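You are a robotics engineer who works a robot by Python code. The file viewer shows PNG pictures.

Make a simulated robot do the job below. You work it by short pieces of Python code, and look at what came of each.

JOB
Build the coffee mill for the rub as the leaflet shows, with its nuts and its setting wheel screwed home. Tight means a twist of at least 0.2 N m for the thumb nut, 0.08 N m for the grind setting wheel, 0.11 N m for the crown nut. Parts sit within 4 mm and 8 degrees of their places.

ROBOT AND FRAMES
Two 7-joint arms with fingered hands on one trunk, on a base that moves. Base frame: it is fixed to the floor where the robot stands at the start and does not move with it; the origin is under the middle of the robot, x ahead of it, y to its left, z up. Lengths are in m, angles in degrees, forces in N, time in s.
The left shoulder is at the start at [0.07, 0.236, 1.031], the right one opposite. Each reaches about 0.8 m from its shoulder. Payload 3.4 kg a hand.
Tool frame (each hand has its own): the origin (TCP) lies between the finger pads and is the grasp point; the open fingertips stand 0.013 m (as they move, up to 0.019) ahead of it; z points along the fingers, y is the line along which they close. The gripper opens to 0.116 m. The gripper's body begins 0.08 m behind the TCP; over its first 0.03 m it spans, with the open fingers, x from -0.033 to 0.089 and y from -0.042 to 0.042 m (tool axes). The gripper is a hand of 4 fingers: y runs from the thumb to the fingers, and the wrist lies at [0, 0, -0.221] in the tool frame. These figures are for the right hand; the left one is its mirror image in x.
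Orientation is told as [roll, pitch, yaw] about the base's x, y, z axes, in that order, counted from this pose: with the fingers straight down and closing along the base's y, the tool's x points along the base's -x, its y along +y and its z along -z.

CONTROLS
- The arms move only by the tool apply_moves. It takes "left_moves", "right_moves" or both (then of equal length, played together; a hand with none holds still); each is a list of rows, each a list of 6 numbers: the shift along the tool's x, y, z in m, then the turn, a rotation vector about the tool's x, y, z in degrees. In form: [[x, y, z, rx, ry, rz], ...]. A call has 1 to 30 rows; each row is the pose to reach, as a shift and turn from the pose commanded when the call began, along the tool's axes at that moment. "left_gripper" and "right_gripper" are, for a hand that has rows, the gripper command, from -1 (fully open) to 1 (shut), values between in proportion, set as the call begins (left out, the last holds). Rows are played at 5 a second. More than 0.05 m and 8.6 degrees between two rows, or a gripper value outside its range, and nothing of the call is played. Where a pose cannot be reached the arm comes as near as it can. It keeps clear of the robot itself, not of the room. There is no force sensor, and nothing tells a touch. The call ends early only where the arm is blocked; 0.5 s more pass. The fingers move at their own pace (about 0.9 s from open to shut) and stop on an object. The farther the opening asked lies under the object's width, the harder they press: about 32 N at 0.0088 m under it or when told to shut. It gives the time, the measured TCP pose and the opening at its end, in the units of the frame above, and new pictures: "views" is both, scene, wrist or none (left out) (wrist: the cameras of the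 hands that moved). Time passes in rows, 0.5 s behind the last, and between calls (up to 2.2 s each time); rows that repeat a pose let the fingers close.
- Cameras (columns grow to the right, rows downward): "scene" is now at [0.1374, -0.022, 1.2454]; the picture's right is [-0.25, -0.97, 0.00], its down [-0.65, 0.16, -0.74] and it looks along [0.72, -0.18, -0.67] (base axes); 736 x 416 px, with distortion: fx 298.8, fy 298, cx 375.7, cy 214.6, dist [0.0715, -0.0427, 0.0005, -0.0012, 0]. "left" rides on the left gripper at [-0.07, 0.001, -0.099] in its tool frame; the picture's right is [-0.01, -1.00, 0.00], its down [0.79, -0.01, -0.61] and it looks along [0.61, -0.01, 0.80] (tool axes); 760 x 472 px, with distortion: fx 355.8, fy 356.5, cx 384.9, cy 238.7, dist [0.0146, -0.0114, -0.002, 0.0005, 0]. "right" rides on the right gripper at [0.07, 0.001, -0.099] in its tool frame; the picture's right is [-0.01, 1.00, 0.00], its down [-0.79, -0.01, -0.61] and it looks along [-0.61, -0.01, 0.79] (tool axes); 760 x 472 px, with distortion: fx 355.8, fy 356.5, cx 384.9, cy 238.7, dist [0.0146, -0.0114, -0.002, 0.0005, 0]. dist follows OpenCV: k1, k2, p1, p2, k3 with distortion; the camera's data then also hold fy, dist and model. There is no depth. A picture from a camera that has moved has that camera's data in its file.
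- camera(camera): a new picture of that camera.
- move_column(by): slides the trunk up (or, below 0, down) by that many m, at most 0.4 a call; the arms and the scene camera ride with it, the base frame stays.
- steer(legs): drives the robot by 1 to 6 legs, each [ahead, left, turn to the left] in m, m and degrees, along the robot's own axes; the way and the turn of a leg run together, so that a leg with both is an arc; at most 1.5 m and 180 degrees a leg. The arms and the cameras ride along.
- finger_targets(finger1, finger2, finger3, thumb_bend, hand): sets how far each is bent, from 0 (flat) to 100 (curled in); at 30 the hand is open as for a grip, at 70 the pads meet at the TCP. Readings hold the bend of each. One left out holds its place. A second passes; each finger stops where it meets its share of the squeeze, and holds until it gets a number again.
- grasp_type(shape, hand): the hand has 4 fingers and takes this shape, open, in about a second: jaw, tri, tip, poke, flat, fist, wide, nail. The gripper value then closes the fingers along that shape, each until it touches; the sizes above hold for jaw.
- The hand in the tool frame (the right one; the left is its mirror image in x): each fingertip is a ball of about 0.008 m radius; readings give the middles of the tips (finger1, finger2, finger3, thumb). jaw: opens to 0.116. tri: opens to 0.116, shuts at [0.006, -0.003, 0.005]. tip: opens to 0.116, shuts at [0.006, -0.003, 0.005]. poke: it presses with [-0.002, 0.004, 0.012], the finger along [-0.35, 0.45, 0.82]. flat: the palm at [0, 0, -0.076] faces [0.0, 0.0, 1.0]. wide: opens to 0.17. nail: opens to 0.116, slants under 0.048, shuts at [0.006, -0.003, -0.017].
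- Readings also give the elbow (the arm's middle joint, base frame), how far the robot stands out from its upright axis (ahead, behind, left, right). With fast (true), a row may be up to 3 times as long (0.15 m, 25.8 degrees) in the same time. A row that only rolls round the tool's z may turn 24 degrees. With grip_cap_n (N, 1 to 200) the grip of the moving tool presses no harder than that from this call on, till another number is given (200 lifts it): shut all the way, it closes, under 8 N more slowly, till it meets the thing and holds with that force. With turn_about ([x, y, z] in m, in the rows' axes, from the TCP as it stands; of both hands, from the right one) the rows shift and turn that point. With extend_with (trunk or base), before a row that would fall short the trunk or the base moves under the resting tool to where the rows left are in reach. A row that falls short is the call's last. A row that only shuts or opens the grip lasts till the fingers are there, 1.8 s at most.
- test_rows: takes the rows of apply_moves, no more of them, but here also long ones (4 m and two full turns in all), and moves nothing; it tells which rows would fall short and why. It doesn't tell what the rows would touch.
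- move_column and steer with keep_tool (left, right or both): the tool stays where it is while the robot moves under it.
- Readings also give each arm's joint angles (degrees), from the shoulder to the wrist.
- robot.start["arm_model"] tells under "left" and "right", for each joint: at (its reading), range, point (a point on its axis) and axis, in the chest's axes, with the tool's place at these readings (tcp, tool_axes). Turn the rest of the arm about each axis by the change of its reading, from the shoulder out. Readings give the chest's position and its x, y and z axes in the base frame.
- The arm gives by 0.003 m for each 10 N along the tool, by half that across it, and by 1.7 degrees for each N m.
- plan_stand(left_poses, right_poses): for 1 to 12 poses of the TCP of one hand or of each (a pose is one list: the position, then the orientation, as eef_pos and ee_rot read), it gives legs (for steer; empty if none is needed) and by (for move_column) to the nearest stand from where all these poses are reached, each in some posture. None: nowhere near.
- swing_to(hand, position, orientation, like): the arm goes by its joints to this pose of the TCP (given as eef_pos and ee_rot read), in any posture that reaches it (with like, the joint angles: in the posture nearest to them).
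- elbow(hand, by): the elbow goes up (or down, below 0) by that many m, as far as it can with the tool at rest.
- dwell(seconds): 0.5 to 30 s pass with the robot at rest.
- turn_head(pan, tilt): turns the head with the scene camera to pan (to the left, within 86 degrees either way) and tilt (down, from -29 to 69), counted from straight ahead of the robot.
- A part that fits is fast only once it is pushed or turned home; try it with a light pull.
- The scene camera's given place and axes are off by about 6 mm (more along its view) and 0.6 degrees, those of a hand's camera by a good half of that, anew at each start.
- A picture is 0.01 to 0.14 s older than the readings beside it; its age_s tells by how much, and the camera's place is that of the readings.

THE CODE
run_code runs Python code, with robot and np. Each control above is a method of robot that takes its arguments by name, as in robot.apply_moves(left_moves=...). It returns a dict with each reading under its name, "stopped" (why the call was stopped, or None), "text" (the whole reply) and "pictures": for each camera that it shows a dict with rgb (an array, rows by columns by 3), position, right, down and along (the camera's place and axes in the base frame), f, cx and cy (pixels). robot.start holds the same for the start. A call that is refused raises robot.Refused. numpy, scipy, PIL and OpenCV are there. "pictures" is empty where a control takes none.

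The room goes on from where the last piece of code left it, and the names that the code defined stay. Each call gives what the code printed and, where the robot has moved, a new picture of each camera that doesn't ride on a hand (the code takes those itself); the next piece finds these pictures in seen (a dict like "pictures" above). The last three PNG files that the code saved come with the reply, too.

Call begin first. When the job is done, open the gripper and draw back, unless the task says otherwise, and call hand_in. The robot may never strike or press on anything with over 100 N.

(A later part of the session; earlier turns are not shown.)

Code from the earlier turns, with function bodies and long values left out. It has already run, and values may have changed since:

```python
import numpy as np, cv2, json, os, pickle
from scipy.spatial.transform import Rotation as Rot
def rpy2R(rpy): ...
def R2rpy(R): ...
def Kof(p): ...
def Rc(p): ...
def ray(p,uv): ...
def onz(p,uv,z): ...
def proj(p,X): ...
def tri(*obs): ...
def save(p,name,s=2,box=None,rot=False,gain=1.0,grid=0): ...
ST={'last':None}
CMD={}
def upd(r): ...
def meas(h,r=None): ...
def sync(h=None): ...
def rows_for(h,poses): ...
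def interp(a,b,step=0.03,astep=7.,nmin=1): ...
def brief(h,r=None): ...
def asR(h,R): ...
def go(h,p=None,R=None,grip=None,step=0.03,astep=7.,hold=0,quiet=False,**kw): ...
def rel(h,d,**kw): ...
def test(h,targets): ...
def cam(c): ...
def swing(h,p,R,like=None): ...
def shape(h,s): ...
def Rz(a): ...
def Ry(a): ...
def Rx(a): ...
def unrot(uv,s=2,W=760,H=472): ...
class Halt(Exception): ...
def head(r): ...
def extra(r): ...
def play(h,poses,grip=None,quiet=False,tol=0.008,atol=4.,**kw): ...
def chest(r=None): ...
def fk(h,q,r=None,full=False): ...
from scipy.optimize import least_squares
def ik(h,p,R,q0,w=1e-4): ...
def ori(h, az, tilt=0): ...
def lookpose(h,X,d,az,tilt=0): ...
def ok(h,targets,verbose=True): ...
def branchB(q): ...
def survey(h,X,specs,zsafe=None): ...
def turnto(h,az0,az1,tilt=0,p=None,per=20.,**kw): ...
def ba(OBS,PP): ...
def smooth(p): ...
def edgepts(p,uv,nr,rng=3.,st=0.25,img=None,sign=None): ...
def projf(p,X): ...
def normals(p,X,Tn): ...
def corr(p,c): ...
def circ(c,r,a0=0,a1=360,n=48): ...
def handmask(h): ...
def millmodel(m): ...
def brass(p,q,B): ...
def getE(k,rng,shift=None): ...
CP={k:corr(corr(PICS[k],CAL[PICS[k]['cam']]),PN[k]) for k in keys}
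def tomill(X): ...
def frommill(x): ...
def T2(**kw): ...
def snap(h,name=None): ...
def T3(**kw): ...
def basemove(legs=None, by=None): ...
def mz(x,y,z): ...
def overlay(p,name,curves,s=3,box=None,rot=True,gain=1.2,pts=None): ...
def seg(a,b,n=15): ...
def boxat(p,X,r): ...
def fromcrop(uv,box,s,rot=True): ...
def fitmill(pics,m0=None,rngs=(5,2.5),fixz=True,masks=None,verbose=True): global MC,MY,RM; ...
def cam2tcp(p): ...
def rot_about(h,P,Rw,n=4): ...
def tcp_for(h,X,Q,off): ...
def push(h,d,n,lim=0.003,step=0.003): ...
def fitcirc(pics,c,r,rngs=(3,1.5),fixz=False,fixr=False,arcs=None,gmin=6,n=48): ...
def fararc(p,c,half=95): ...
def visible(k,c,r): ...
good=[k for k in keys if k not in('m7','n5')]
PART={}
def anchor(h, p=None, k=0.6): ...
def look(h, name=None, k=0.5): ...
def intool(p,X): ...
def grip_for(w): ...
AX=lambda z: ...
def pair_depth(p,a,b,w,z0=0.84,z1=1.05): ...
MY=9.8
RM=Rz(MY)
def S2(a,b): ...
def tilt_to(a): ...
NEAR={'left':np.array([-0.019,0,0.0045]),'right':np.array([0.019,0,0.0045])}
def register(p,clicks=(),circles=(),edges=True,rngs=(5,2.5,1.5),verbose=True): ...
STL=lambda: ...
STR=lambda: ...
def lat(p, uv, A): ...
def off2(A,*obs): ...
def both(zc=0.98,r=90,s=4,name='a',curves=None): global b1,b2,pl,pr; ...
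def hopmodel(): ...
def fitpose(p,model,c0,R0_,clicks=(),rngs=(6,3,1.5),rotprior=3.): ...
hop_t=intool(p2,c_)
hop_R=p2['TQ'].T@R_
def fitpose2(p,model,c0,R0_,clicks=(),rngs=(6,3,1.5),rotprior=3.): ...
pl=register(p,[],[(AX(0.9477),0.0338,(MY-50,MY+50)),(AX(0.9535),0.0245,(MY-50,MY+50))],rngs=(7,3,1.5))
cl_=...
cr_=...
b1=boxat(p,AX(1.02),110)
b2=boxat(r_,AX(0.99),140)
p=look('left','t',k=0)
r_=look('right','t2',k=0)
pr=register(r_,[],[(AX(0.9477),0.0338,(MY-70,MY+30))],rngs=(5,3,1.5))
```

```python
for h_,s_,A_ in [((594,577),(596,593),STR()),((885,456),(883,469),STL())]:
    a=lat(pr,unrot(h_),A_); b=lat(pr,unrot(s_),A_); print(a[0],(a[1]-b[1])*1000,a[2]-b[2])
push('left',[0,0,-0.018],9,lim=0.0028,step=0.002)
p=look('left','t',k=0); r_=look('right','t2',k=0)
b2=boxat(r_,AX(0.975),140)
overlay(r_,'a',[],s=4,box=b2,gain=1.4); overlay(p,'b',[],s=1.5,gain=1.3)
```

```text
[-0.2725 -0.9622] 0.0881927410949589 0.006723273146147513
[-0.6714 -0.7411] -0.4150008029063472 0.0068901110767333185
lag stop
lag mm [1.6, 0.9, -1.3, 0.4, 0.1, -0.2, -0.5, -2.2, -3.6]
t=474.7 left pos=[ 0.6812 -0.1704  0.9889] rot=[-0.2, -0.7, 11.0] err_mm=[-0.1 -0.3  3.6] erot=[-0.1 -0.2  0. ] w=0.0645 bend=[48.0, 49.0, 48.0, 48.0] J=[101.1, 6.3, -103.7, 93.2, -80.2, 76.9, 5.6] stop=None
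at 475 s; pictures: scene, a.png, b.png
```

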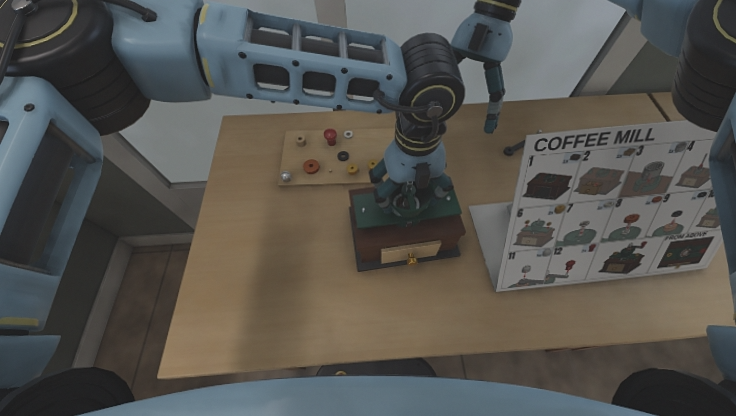

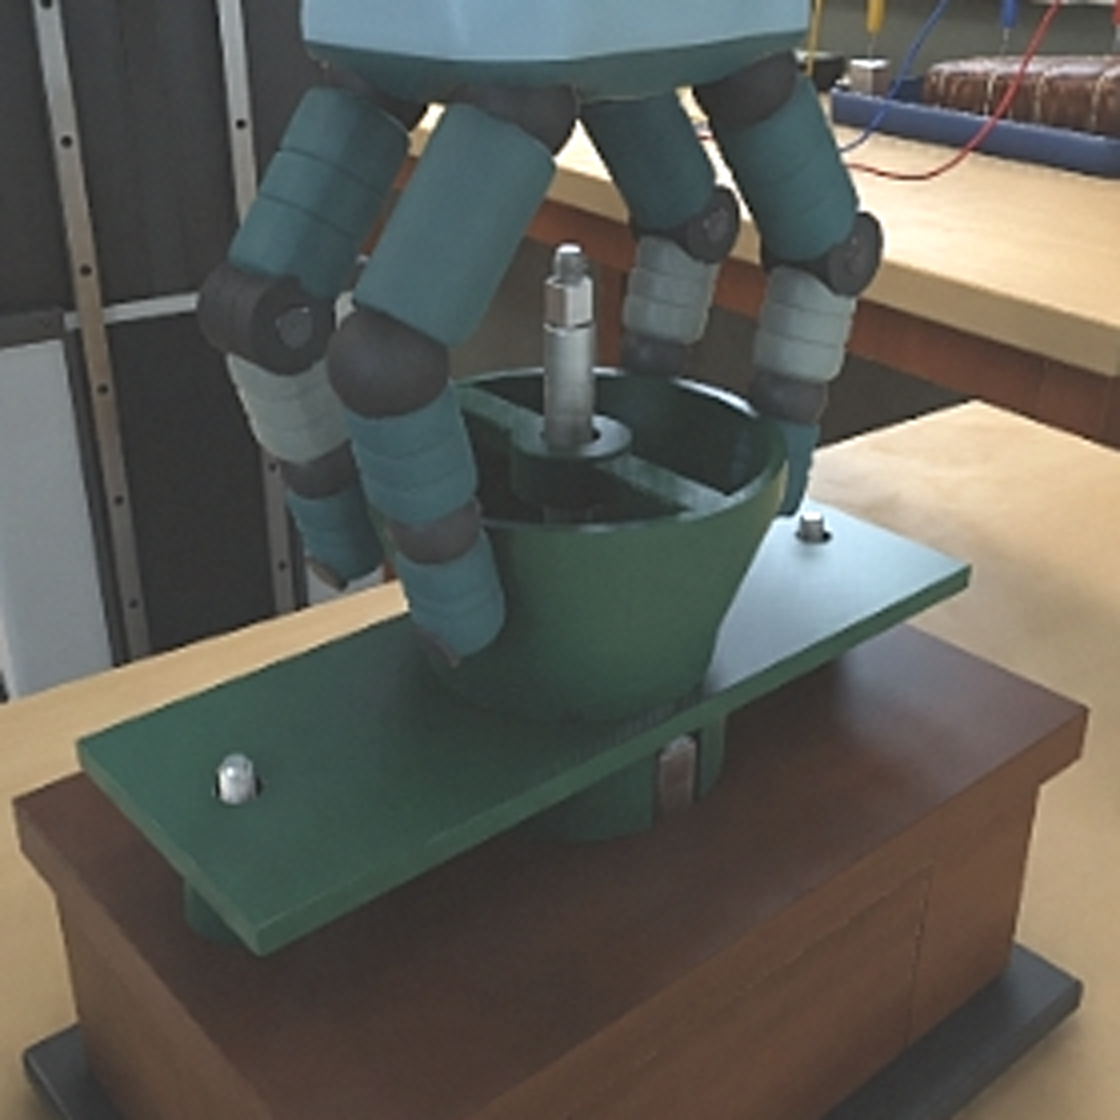

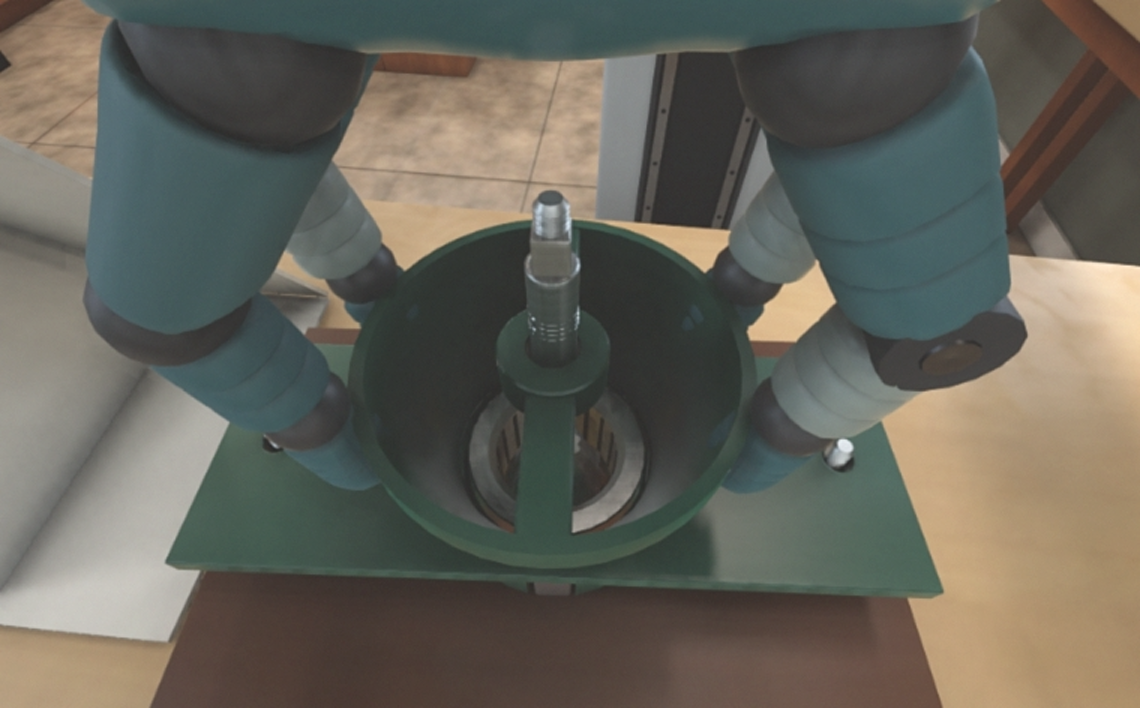

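```python
rel('left',[0,0,0.002],quiet=True)
go('left',grip=grip_for(0.10),hold=3)
rel('left',[0,0,0.075],step=0.015,hold=1)
p=look('left','t'); r_=look('right','t2',k=0)
pl=register(p); pr=register(r_,[],[(AX(0.9275),0.0338,(MY-70,MY+30))])
c_,R_,e=fitpose2(pl,hopmodel(),AX(0.953),RM,[]); print(c_-AX(0),Rot.from_matrix(RM.T@R_).as_euler('xyz',degrees=True),e)
Xl=hopmodel()[0]
overlay(pl,'b',[Xl@R_.T+c_],s=2,gain=1.3); overlay(pr,'a',[Xl@R_.T+c_,[STL(),STR(),AX(1.0372)]],s=4,box=b2,gain=1.4)
```

```text
t=477.3 left pos=[ 0.6821 -0.169   0.9873] rot=[0.0, -0.6, 10.9] err_mm=[0.8 1.1 0. ] erot=[ 0.1 -0.  -0.1] w=0.0994 bend=[36.0, 35.0, 36.0, 36.0] J=[101.0, 6.3, -103.9, 93.3, -80.4, 76.9, 5.7] stop=None
t=478.9 left pos=[ 0.6818 -0.1682  1.0625] rot=[-0.1, -0.6, 11.0] err_mm=[0.5 1.9 0.2] erot=[-0.  -0.1  0. ] w=0.0994 bend=[36.0, 35.0, 36.0, 36.0] J=[107.1, 7.4, -97.2, 92.4, -74.0, 84.5, 4.3] stop=None
reg left [ 0.8 -0.3 -0. ] 13 0.04
reg right [ 2.6  1.3 -3. ] 3 0.34
click res []
[ 0.0009 -0.0001  0.9544] [0.0906 0.0905 0.0585] 0.04328977857861179
at 479 s; pictures: scene, b.png, a.png
```

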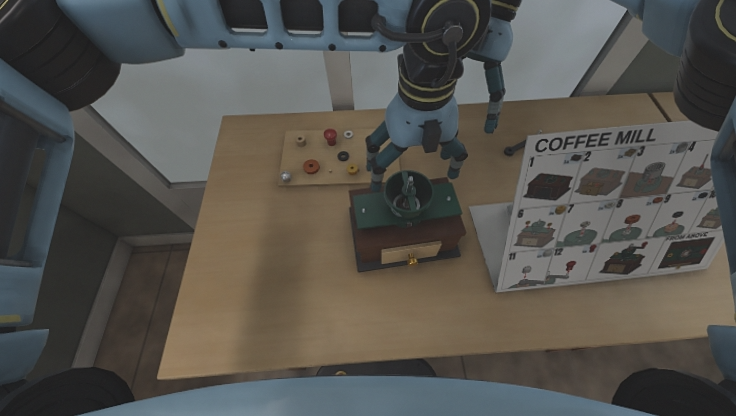

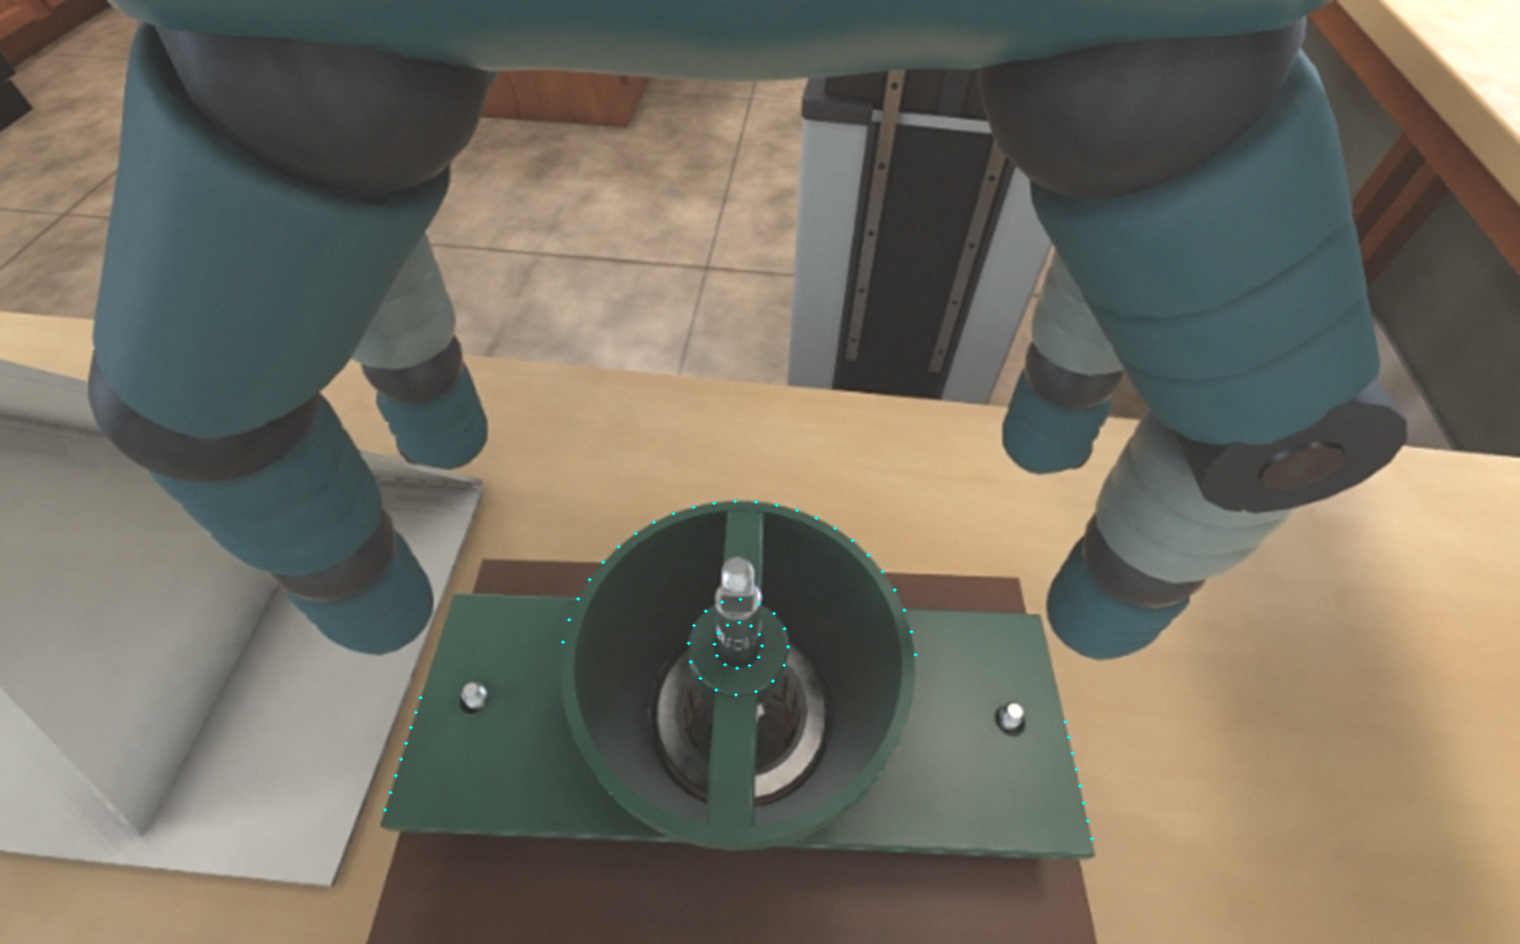

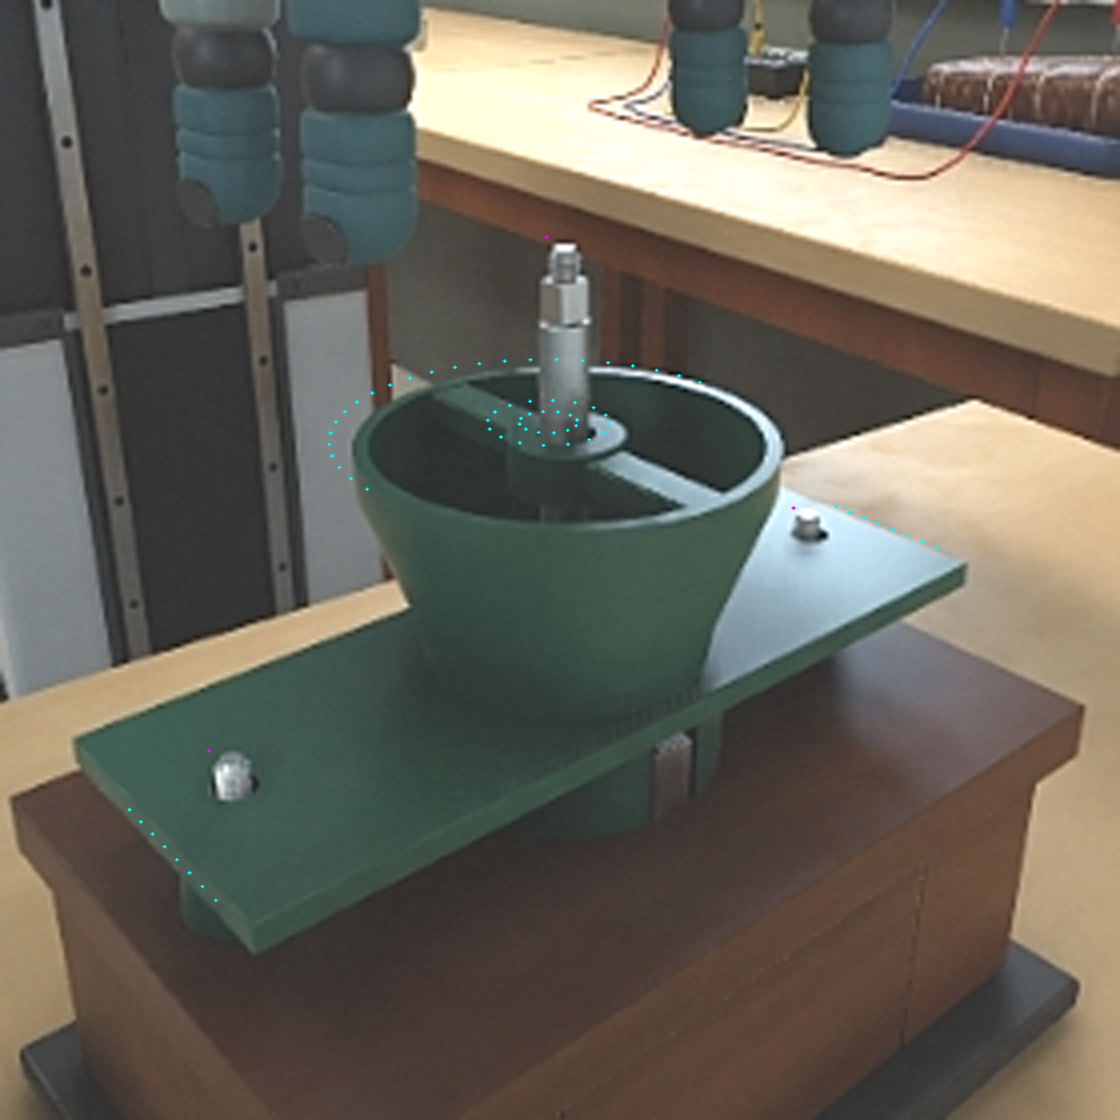

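```python
c=[0.6642,-0.0933,0.9485]
print('post',fitcirc([CP[k] for k in good],c,0.0095,rngs=(2,1.5),arcs=[fararc(CP[k],c,70) for k in good],n=10))
print('pegB',T3(m1=(708,150),m3=(909,366),m8=(369,661),n3=(337,664),m14=(821,809)))
print('pegA',T3(m3=(824,316),m0=(656,297),m4=(497,378)))
print('pegC',T3(m0=(544,279),m3=(747,272),m4=(365,401),n0=(290,458),m14=(1058,796)))
print('leaf bottom',T3(m1=(1172,863),m4=(1302,787),n0=(1283,710),n13=(1091,590)))
rel('right',[0.0,0,0.13],quiet=True)
go('right',(0.72,-0.38,1.25),ori('right',145))
go('left',(0.68,-0.10,1.13),ori('left',-170),quiet=True)
basemove([[0.105,0,0]])
turnto('left',-170,-90)
go('left',(0.78,-0.12,1.13),ori('left',-90,-15),grip=-1)
p=look('left','lf0'); 
go('left',(0.66,-0.06,1.14),ori('left',-80,-15))
p2=look('left','lf1')
save(np.vstack([overlay(p,None,[],s=1.5),overlay(p2,None,[],s=1.5)]),'a',s=1)
```

```text
post (array([ 0.6643, -0.0933,  0.9484,  0.0095]), np.float64(0.27020461732877993))
pegB (array([ 0.8426, -0.1354,  0.8509]), 0.0011)
pegA (array([ 0.8388, -0.0717,  0.8499]), 0.0012)
pegC (array([ 0.8368, -0.0057,  0.8505]), 0.0007)
leaf bottom (array([ 0.5547, -0.3459,  0.8426]), 0.0008)
t=482.5 right pos=[ 0.7188 -0.3788  1.2475] rot=[-0.4, -0.3, 144.7] err_mm=[-1.2  1.2 -2.5] erot=[ 0.5  0.  -0.3] w=0.1158 bend=[30.0, 30.0, 30.0, 30.0] J=[148.6, 47.4, -124.3, 92.0, -53.1, 101.4, -18.1] stop=None
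[0.3832, -0.1131, 0.1] None [0.3851, -0.1158, 1.2265] []
t=487.3 left pos=[ 0.7844 -0.0988  1.129 ] rot=[0.1, -0.2, 89.8] err_mm=[ 1.3 -1.1 -0.9] erot=[ 0.2  0.1 -0.2] w=0.0994 bend=[36.0, 35.0, 36.0, 36.0] J=[121.7, 20.2, -101.6, 100.2, -60.9, 85.5, 75.5] stop=None
t=488.5 left pos=[ 0.7827 -0.1205  1.1287] rot=[-0.1, 15.1, 89.8] err_mm=[ 2.7 -0.5 -1.3] erot=[-0.1 -0.1 -0.2] w=0.1149 bend=[30.0, 30.0, 30.0, 31.0] J=[117.5, 28.2, -98.1, 106.3, -61.7, 73.7, 75.1] stop=None
t=490.0 left pos=[ 0.6609 -0.0612  1.1378] rot=[0.1, 15.3, 99.7] err_mm=[ 0.9 -1.2 -2.2] erot=[-0.3  0.  -0.3] w=0.1149 bend=[30.0, 30.0, 30.0, 31.0] J=[128.1, 46.2, -94.8, 137.3, -57.7, 71.6, 98.8] stop=None
at 490 s; pictures: scene, a.png
```

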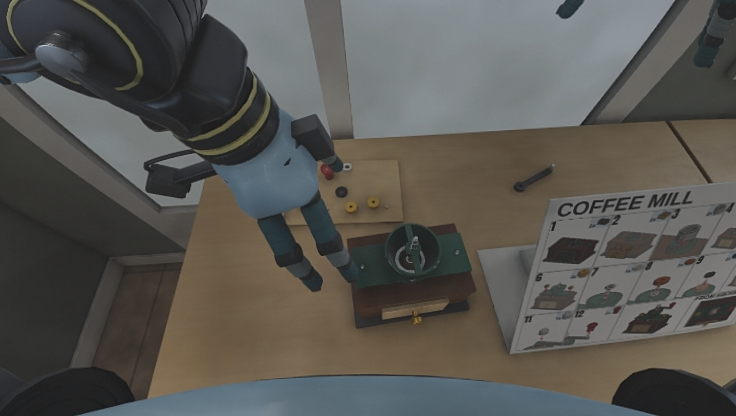

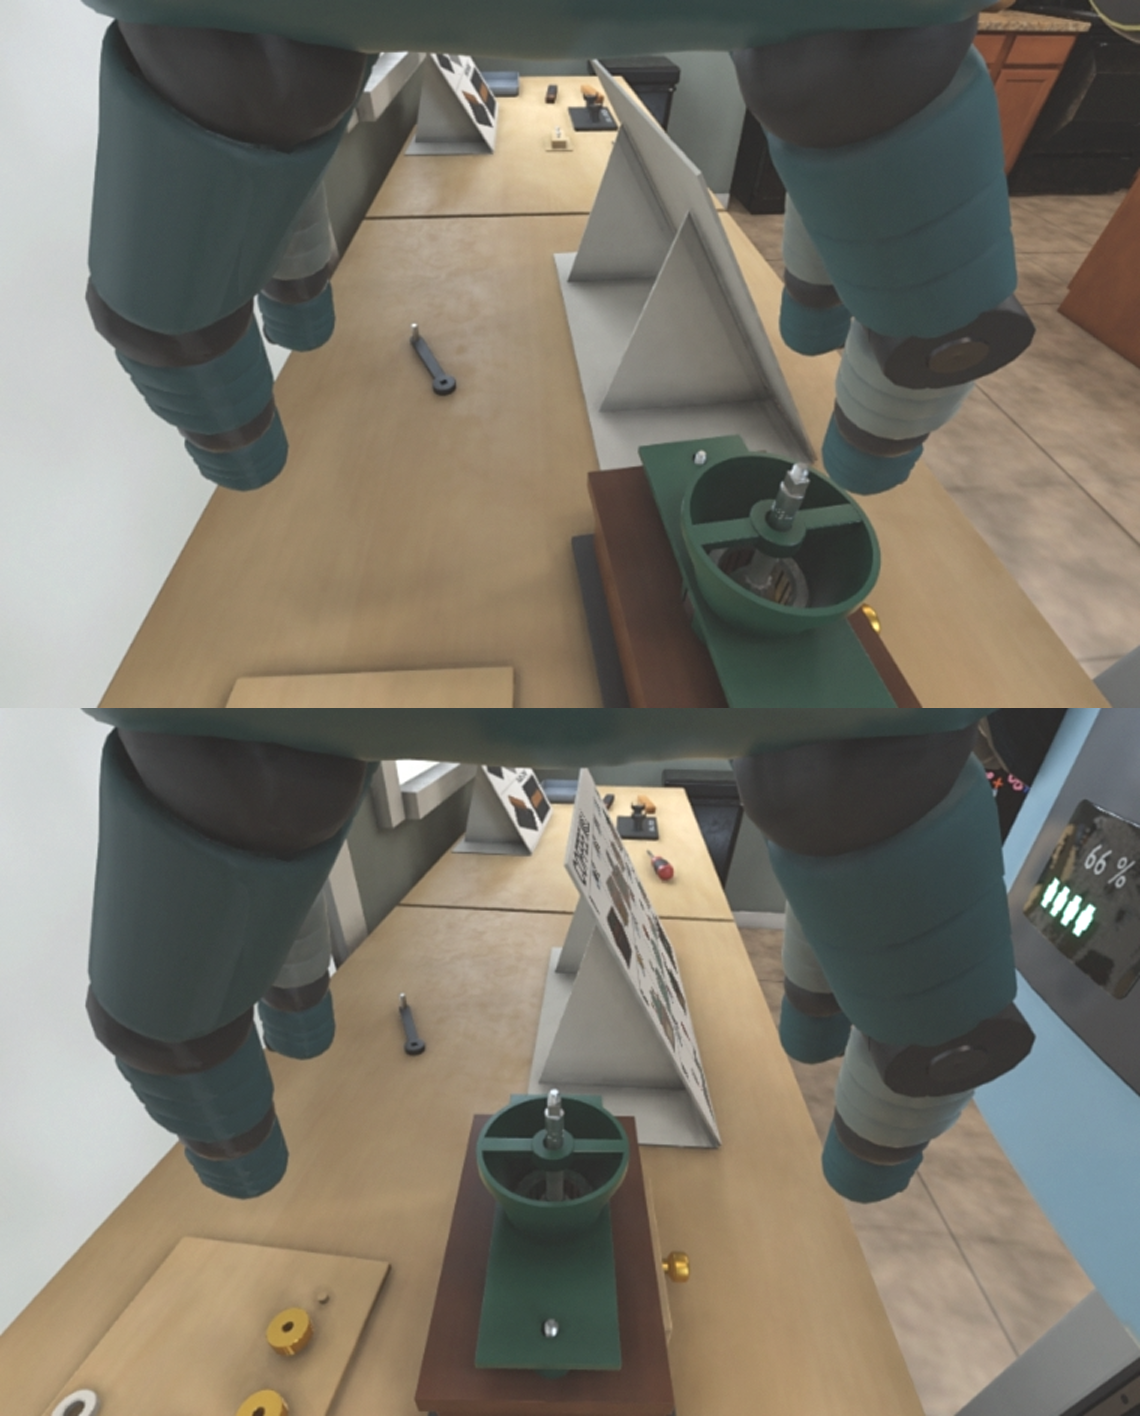

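```python
LT=tri((p,unrot((698,172),1.5)),(p2,unrot((567,154),1.5))); print(LT)
LB=np.array([0.5547,-0.3459,0.8426])
for z in [0.97,1.01,1.05,1.09,1.11]:
    X=LB+(LT[0]-LB)*(z-LB[2])/(LT[0][2]-LB[2]); print(z,X,np.linalg.norm((X-STR())[:2]))
NB=PART['nB'][:3].copy()
Q=ori('left',-80)
go('left',(0.82,-0.10,1.10),Q,grip=grip_for(0.04),quiet=True)
go('left',tcp_for('left',NB+[0,0,0.05],Q,NEAR['left']),Q,quiet=True); anchor('left')
go('left',tcp_for('left',NB+[0,0,0.022],Q,NEAR['left']),Q,step=0.01,hold=1)
p=look('left','t')
x,e=fitcirc([p],NB,0.0125,rngs=(8,4,1.5),fixz=True); print(x,e,intool(p,x[:3]))
bx=boxat(p,NB,130); overlay(p,'a',[circ(x[:3],x[3])[0]],s=4,box=bx)
```

```text
(array([ 0.7034, -0.3278,  1.1043]), [0.0002, 0.0002])
0.97 [ 0.6271 -0.3371  0.97  ] 0.11297543043253488
1.01 [ 0.6498 -0.3343  1.01  ] 0.09837331328712762
1.05 [ 0.6726 -0.3316  1.05  ] 0.08740752101153298
1.09 [ 0.6953 -0.3288  1.09  ] 0.08155823544130411
1.11 [ 0.7067 -0.3274  1.11  ] 0.0809377581323561
t=494.9 left pos=[ 0.8489 -0.1258  0.8908] rot=[0.1, 0.0, 99.9] err_mm=[-1.  -0.6 -0.3] erot=[-0.   0.1 -0.1] w=0.0398 bend=[56.0, 56.0, 56.0, 56.0] J=[96.4, 5.7, -118.9, 80.6, -78.0, 63.4, 80.1] stop=None
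[ 0.8468 -0.1083  0.8646  0.0125] 0.16529514121881364 [-0.017  -0.0005  0.0264]
at 495 s; pictures: scene, a.png
```

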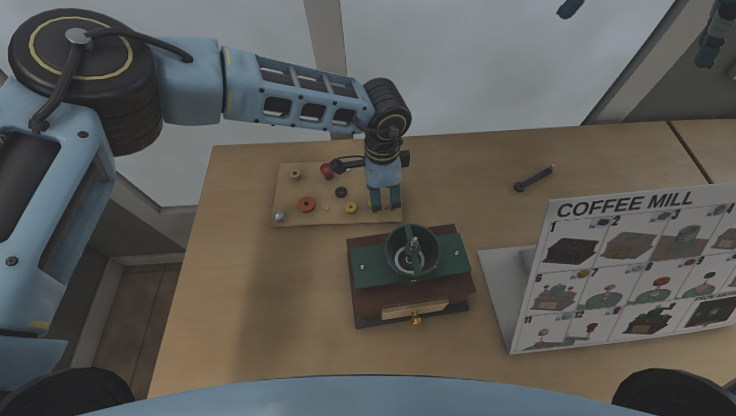

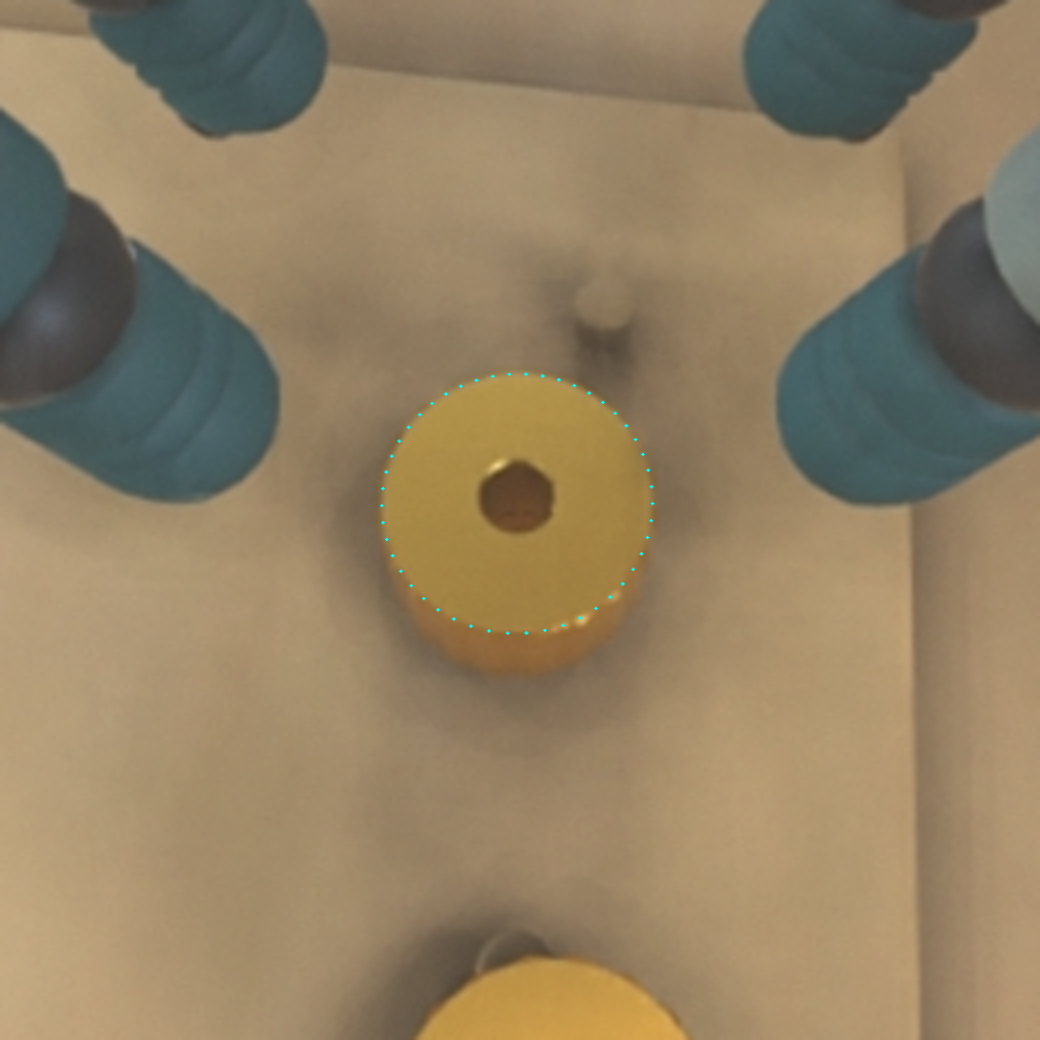

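```python
NEAR['left']=np.array([-0.019,0.0006,0.0045])
def pinch_round(h,c,r,depth,cap,Q=None,rng=(6,3,1.5),zfix=True):
    # c: centre of the part's top face; goes down, re-centres, closes
    Q=CMD[h][1] if Q is None else Q
    go(h,tcp_for(h,c-[0,0,depth],Q,NEAR[h]),Q,step=0.007,hold=1,quiet=True)
    p=look(h,k=0); x,e=fitcirc([p],c,r,rngs=rng,fixz=True); t=intool(p,x[:3])-NEAR[h]; print('before close',x,round(e,2),t*1000)
    d=p['TQ']@np.r_[t[:2],0]
    if np.linalg.norm(d)>0.0005 and np.linalg.norm(d)<0.005: rel(h,d,hold=1,quiet=True)
    p0=look(h,k=0)
    go(h,grip=1,hold=4,grip_cap_n=cap); print(ST['last'][h+'_fingertips'])
    return p0,look(h,k=0)
p0,p1=pinch_round('left',x[:3],0.0125,0.0055,16)
rel('left',[0,0,0.012],step=0.004,quiet=True)
rel('left',[0,0,0.05],step=0.015,hold=1)
p2=look('left')
c=p2['T']+p2['TQ']@(NEAR['left']-[0,0,0.0055])
x2,e=fitcirc([p2],c,0.0125,rngs=(6,3,1.5),fixr=True); print(x2,e,intool(p2,x2[:3])-NEAR['left'])
bx=boxat(p2,c,80)
save(np.hstack([overlay(p0,None,[],s=3,box=bx),overlay(p1,None,[],s=3,box=bx),overlay(p2,None,[circ(x2[:3],x2[3])[0]],s=3,box=bx)]),'a',s=1)
```

```text
before close [ 0.8462 -0.1071  0.8646  0.0125] 0.09 [-1.3229  0.4415 -5.4803]
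t=499.0 left pos=[ 0.8491 -0.1266  0.8636] rot=[0.1, 0.0, 99.9] err_mm=[-0.9 -0.9 -0. ] erot=[-0.   0.1 -0.1] w=0.0123 bend=[63.0, 71.0, 71.0, 63.0] J=[93.0, 4.0, -120.3, 77.4, -79.6, 61.3, 79.6] stop=None
[[-0.0192, 0.0188, 0.0058], [0.019, 0.0056, 0.0038], [0.0194, -0.0051, 0.0039], [-0.019, -0.0165, 0.0036]]
t=501.4 left pos=[ 0.8486 -0.1265  0.9259] rot=[0.0, 0.1, 99.9] err_mm=[-1.4 -0.8  0.3] erot=[-0.1 -0.  -0.1] w=0.0123 bend=[63.0, 71.0, 71.0, 63.0] J=[99.9, 7.2, -116.2, 82.9, -76.2, 66.8, 80.3] stop=None
[ 0.8444 -0.1081  0.9278  0.0125] 0.15593472786847043 [-0.0001  0.001  -0.0063]
at 501 s; pictures: scene, a.png
```

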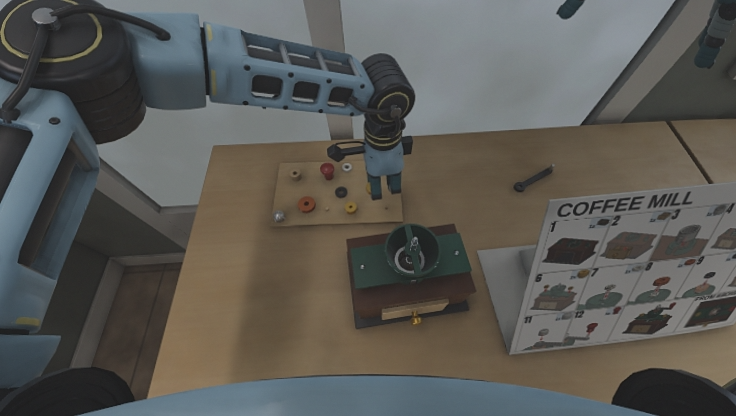

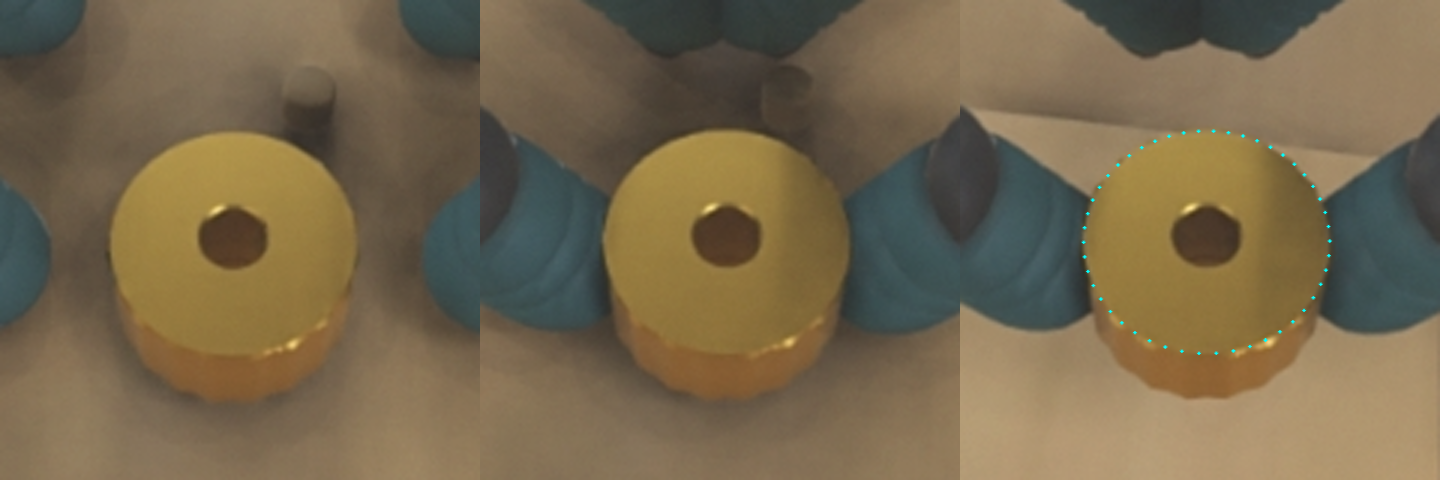

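```python
nut_t=intool(p2,x2[:3])
AZ=MY-90; Q=ori('left',AZ)
rel('left',[0,0,0.14],quiet=True)
go('left',tcp_for('left',STR()+[0.06,0,0.10],Q,nut_t),Q,step=0.02,quiet=True)
go('left',tcp_for('left',STR()+[0,0,0.09],Q,nut_t),Q,step=0.02); anchor('left')
go('left',tcp_for('left',STR()+[0,0,0.055],Q,nut_t),Q,step=0.01,hold=1)
pp,Qr=lookpose('right',STR()+[0,0,0.01],0.29,165,-30); print(pp)
way=[((0.86,-0.33,1.2),ori('right',165)),(pp+[0,0,0.1],Qr),(pp,Qr)]
if ok('right',way):
    for a,b in way: go('right',a,b); print(ST['last']['right_elbow'])
p=look('left','t'); r_=look('right','t2')
save(r_,'a',rot=True,gain=1.3); save(p,'b',rot=True,gain=1.2)
```

```text
t=506.8 left pos=[ 0.7007 -0.2664  1.0468] rot=[0.0, 0.1, 99.9] err_mm=[ 0.2 -0.6  0.1] erot=[-0.1 -0.   0.1] w=0.0128 bend=[63.0, 71.0, 71.0, 63.0] J=[115.5, -12.7, -101.5, 86.9, -63.5, 75.4, 103.3] stop=None
t=508.1 left pos=[ 0.7012 -0.2641  1.0114] rot=[0.0, 0.0, 99.9] err_mm=[ 0.7  1.7 -0.3] erot=[ 0.  -0.   0.1] w=0.0128 bend=[63.0, 71.0, 71.0, 63.0] J=[112.7, -13.8, -105.1, 87.7, -66.0, 71.6, 104.3] stop=None
[ 0.8474 -0.2899  1.0277]
t=510.0 right pos=[ 0.8649 -0.3309  1.2009] rot=[0.0, -0.1, 165.2] err_mm=[ 4.9 -0.9  0.9] erot=[0.  0.1 0.2] w=0.1158 bend=[30.0, 30.0, 30.0, 30.0] J=[137.7, 40.0, -120.4, 88.6, -55.5, 94.7, -34.7] stop=None
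[0.6162, -0.5069, 1.3844]
t=511.5 right pos=[ 0.8499 -0.2889  1.1297] rot=[-0.1, -30.2, 165.2] err_mm=[2.5 1.  2. ] erot=[0.1 0.2 0.1] w=0.1158 bend=[30.0, 30.0, 30.0, 30.0] J=[118.1, 28.2, -120.3, 68.1, -38.9, 105.7, -40.8] stop=None
[0.6856, -0.4556, 1.3354]
t=512.9 right pos=[ 0.8499 -0.2907  1.0299] rot=[-0.2, -30.3, 165.2] err_mm=[ 2.5 -0.8  2.2] erot=[0.2 0.2 0.1] w=0.1158 bend=[30.0, 30.0, 30.0, 30.0] J=[109.7, 29.2, -124.0, 71.8, -43.0, 94.3, -43.5] stop=None
[0.6956, -0.4632, 1.2933]
at 513 s; pictures: scene, a.png, b.png
```

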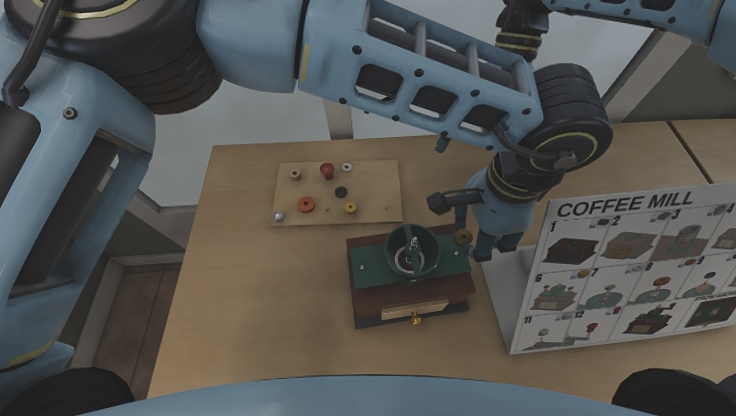

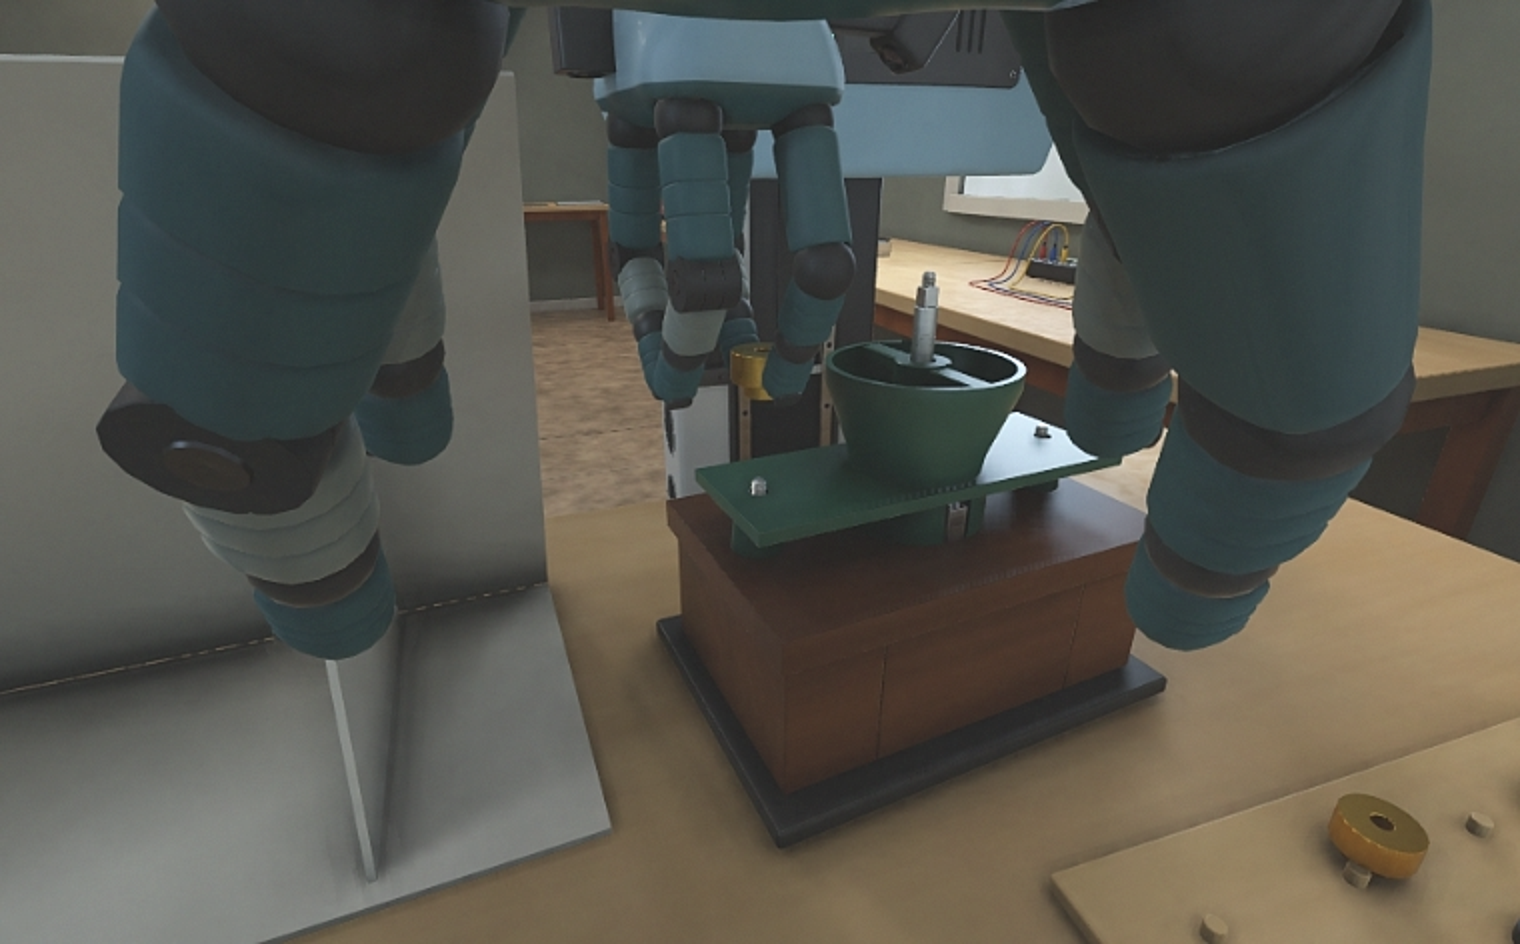

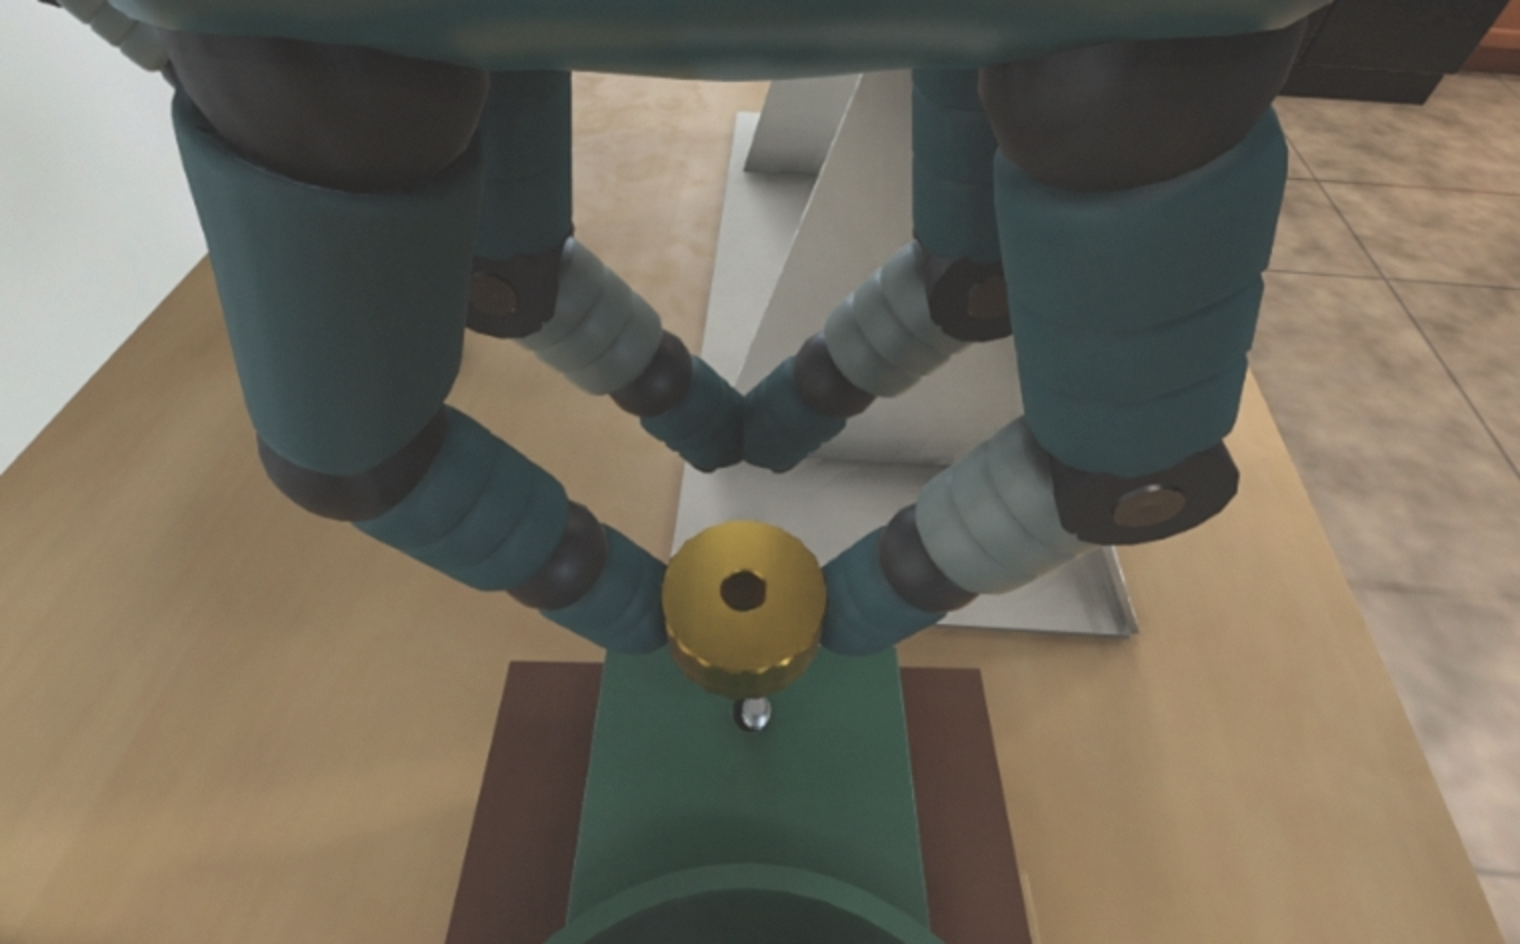

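```python
def nutpos(p,h='left',r=0.0125,t=None):
    t=nut_t if t is None else t
    c=p['T']+p['TQ']@t; x,e=fitcirc([p],c,r,rngs=(4,2,1.5),fixz=True); return x[:3],x[3],e
def zoom(p,X,name=None,r=30,s=12,curves=(),gain=1.3):
    bx=boxat(p,X,r); return overlay(p,name,list(curves),s=s,box=bx,gain=gain),bx
n_,rr,e=nutpos(p); st=onz(p,unrot((755,709)),0.9585); print(n_,rr,e,st,(st-n_)*1000)
print(lat(r_,unrot((759,482)),STR()),lat(r_,unrot((731,365)),STR()))
d=(st-n_)[:2]
rel('left',np.r_[d,0],step=0.002,hold=1,quiet=True)
p=look('left','t',k=0); n_,rr,e=nutpos(p)
im1,bx1=zoom(p,STR()+[0,0,0.015],r=50,s=7,curves=[seg(n_,np.r_[n_[:2],0.9585],2)])
rel('left',[0,0,(0.9585+0.003+0.0185)-n_[2]],step=0.005,hold=1)
r_=look('right',k=0); im2,bx2=zoom(r_,STR()+[0,0,0.01],r=35,s=10,gain=1.6)
save(np.hstack([im1,im2]),'a',s=1)
```

```text
[ 0.696  -0.2465  1.0136] 0.01267697303808424 0.29582647199911444 [ 0.6936 -0.2477  0.9585] [ -2.3756  -1.1869 -55.0621]
(array([-0.2751, -0.9614]), np.float64(-0.000320821378497556), np.float64(0.9580634408562312)) (array([-0.2349, -0.972 ]), np.float64(0.010752411580581767), np.float64(1.0071309124384713))
t=515.5 left pos=[ 0.6973 -0.2642  0.9786] rot=[0.0, 0.0, 99.9] err_mm=[-0.7  2.3  0.4] erot=[ 0.  -0.   0.1] w=0.0128 bend=[63.0, 71.0, 71.0, 63.0] J=[109.9, -15.6, -108.7, 87.6, -68.4, 68.0, 105.5] stop=None
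at 516 s; pictures: scene, a.png
```

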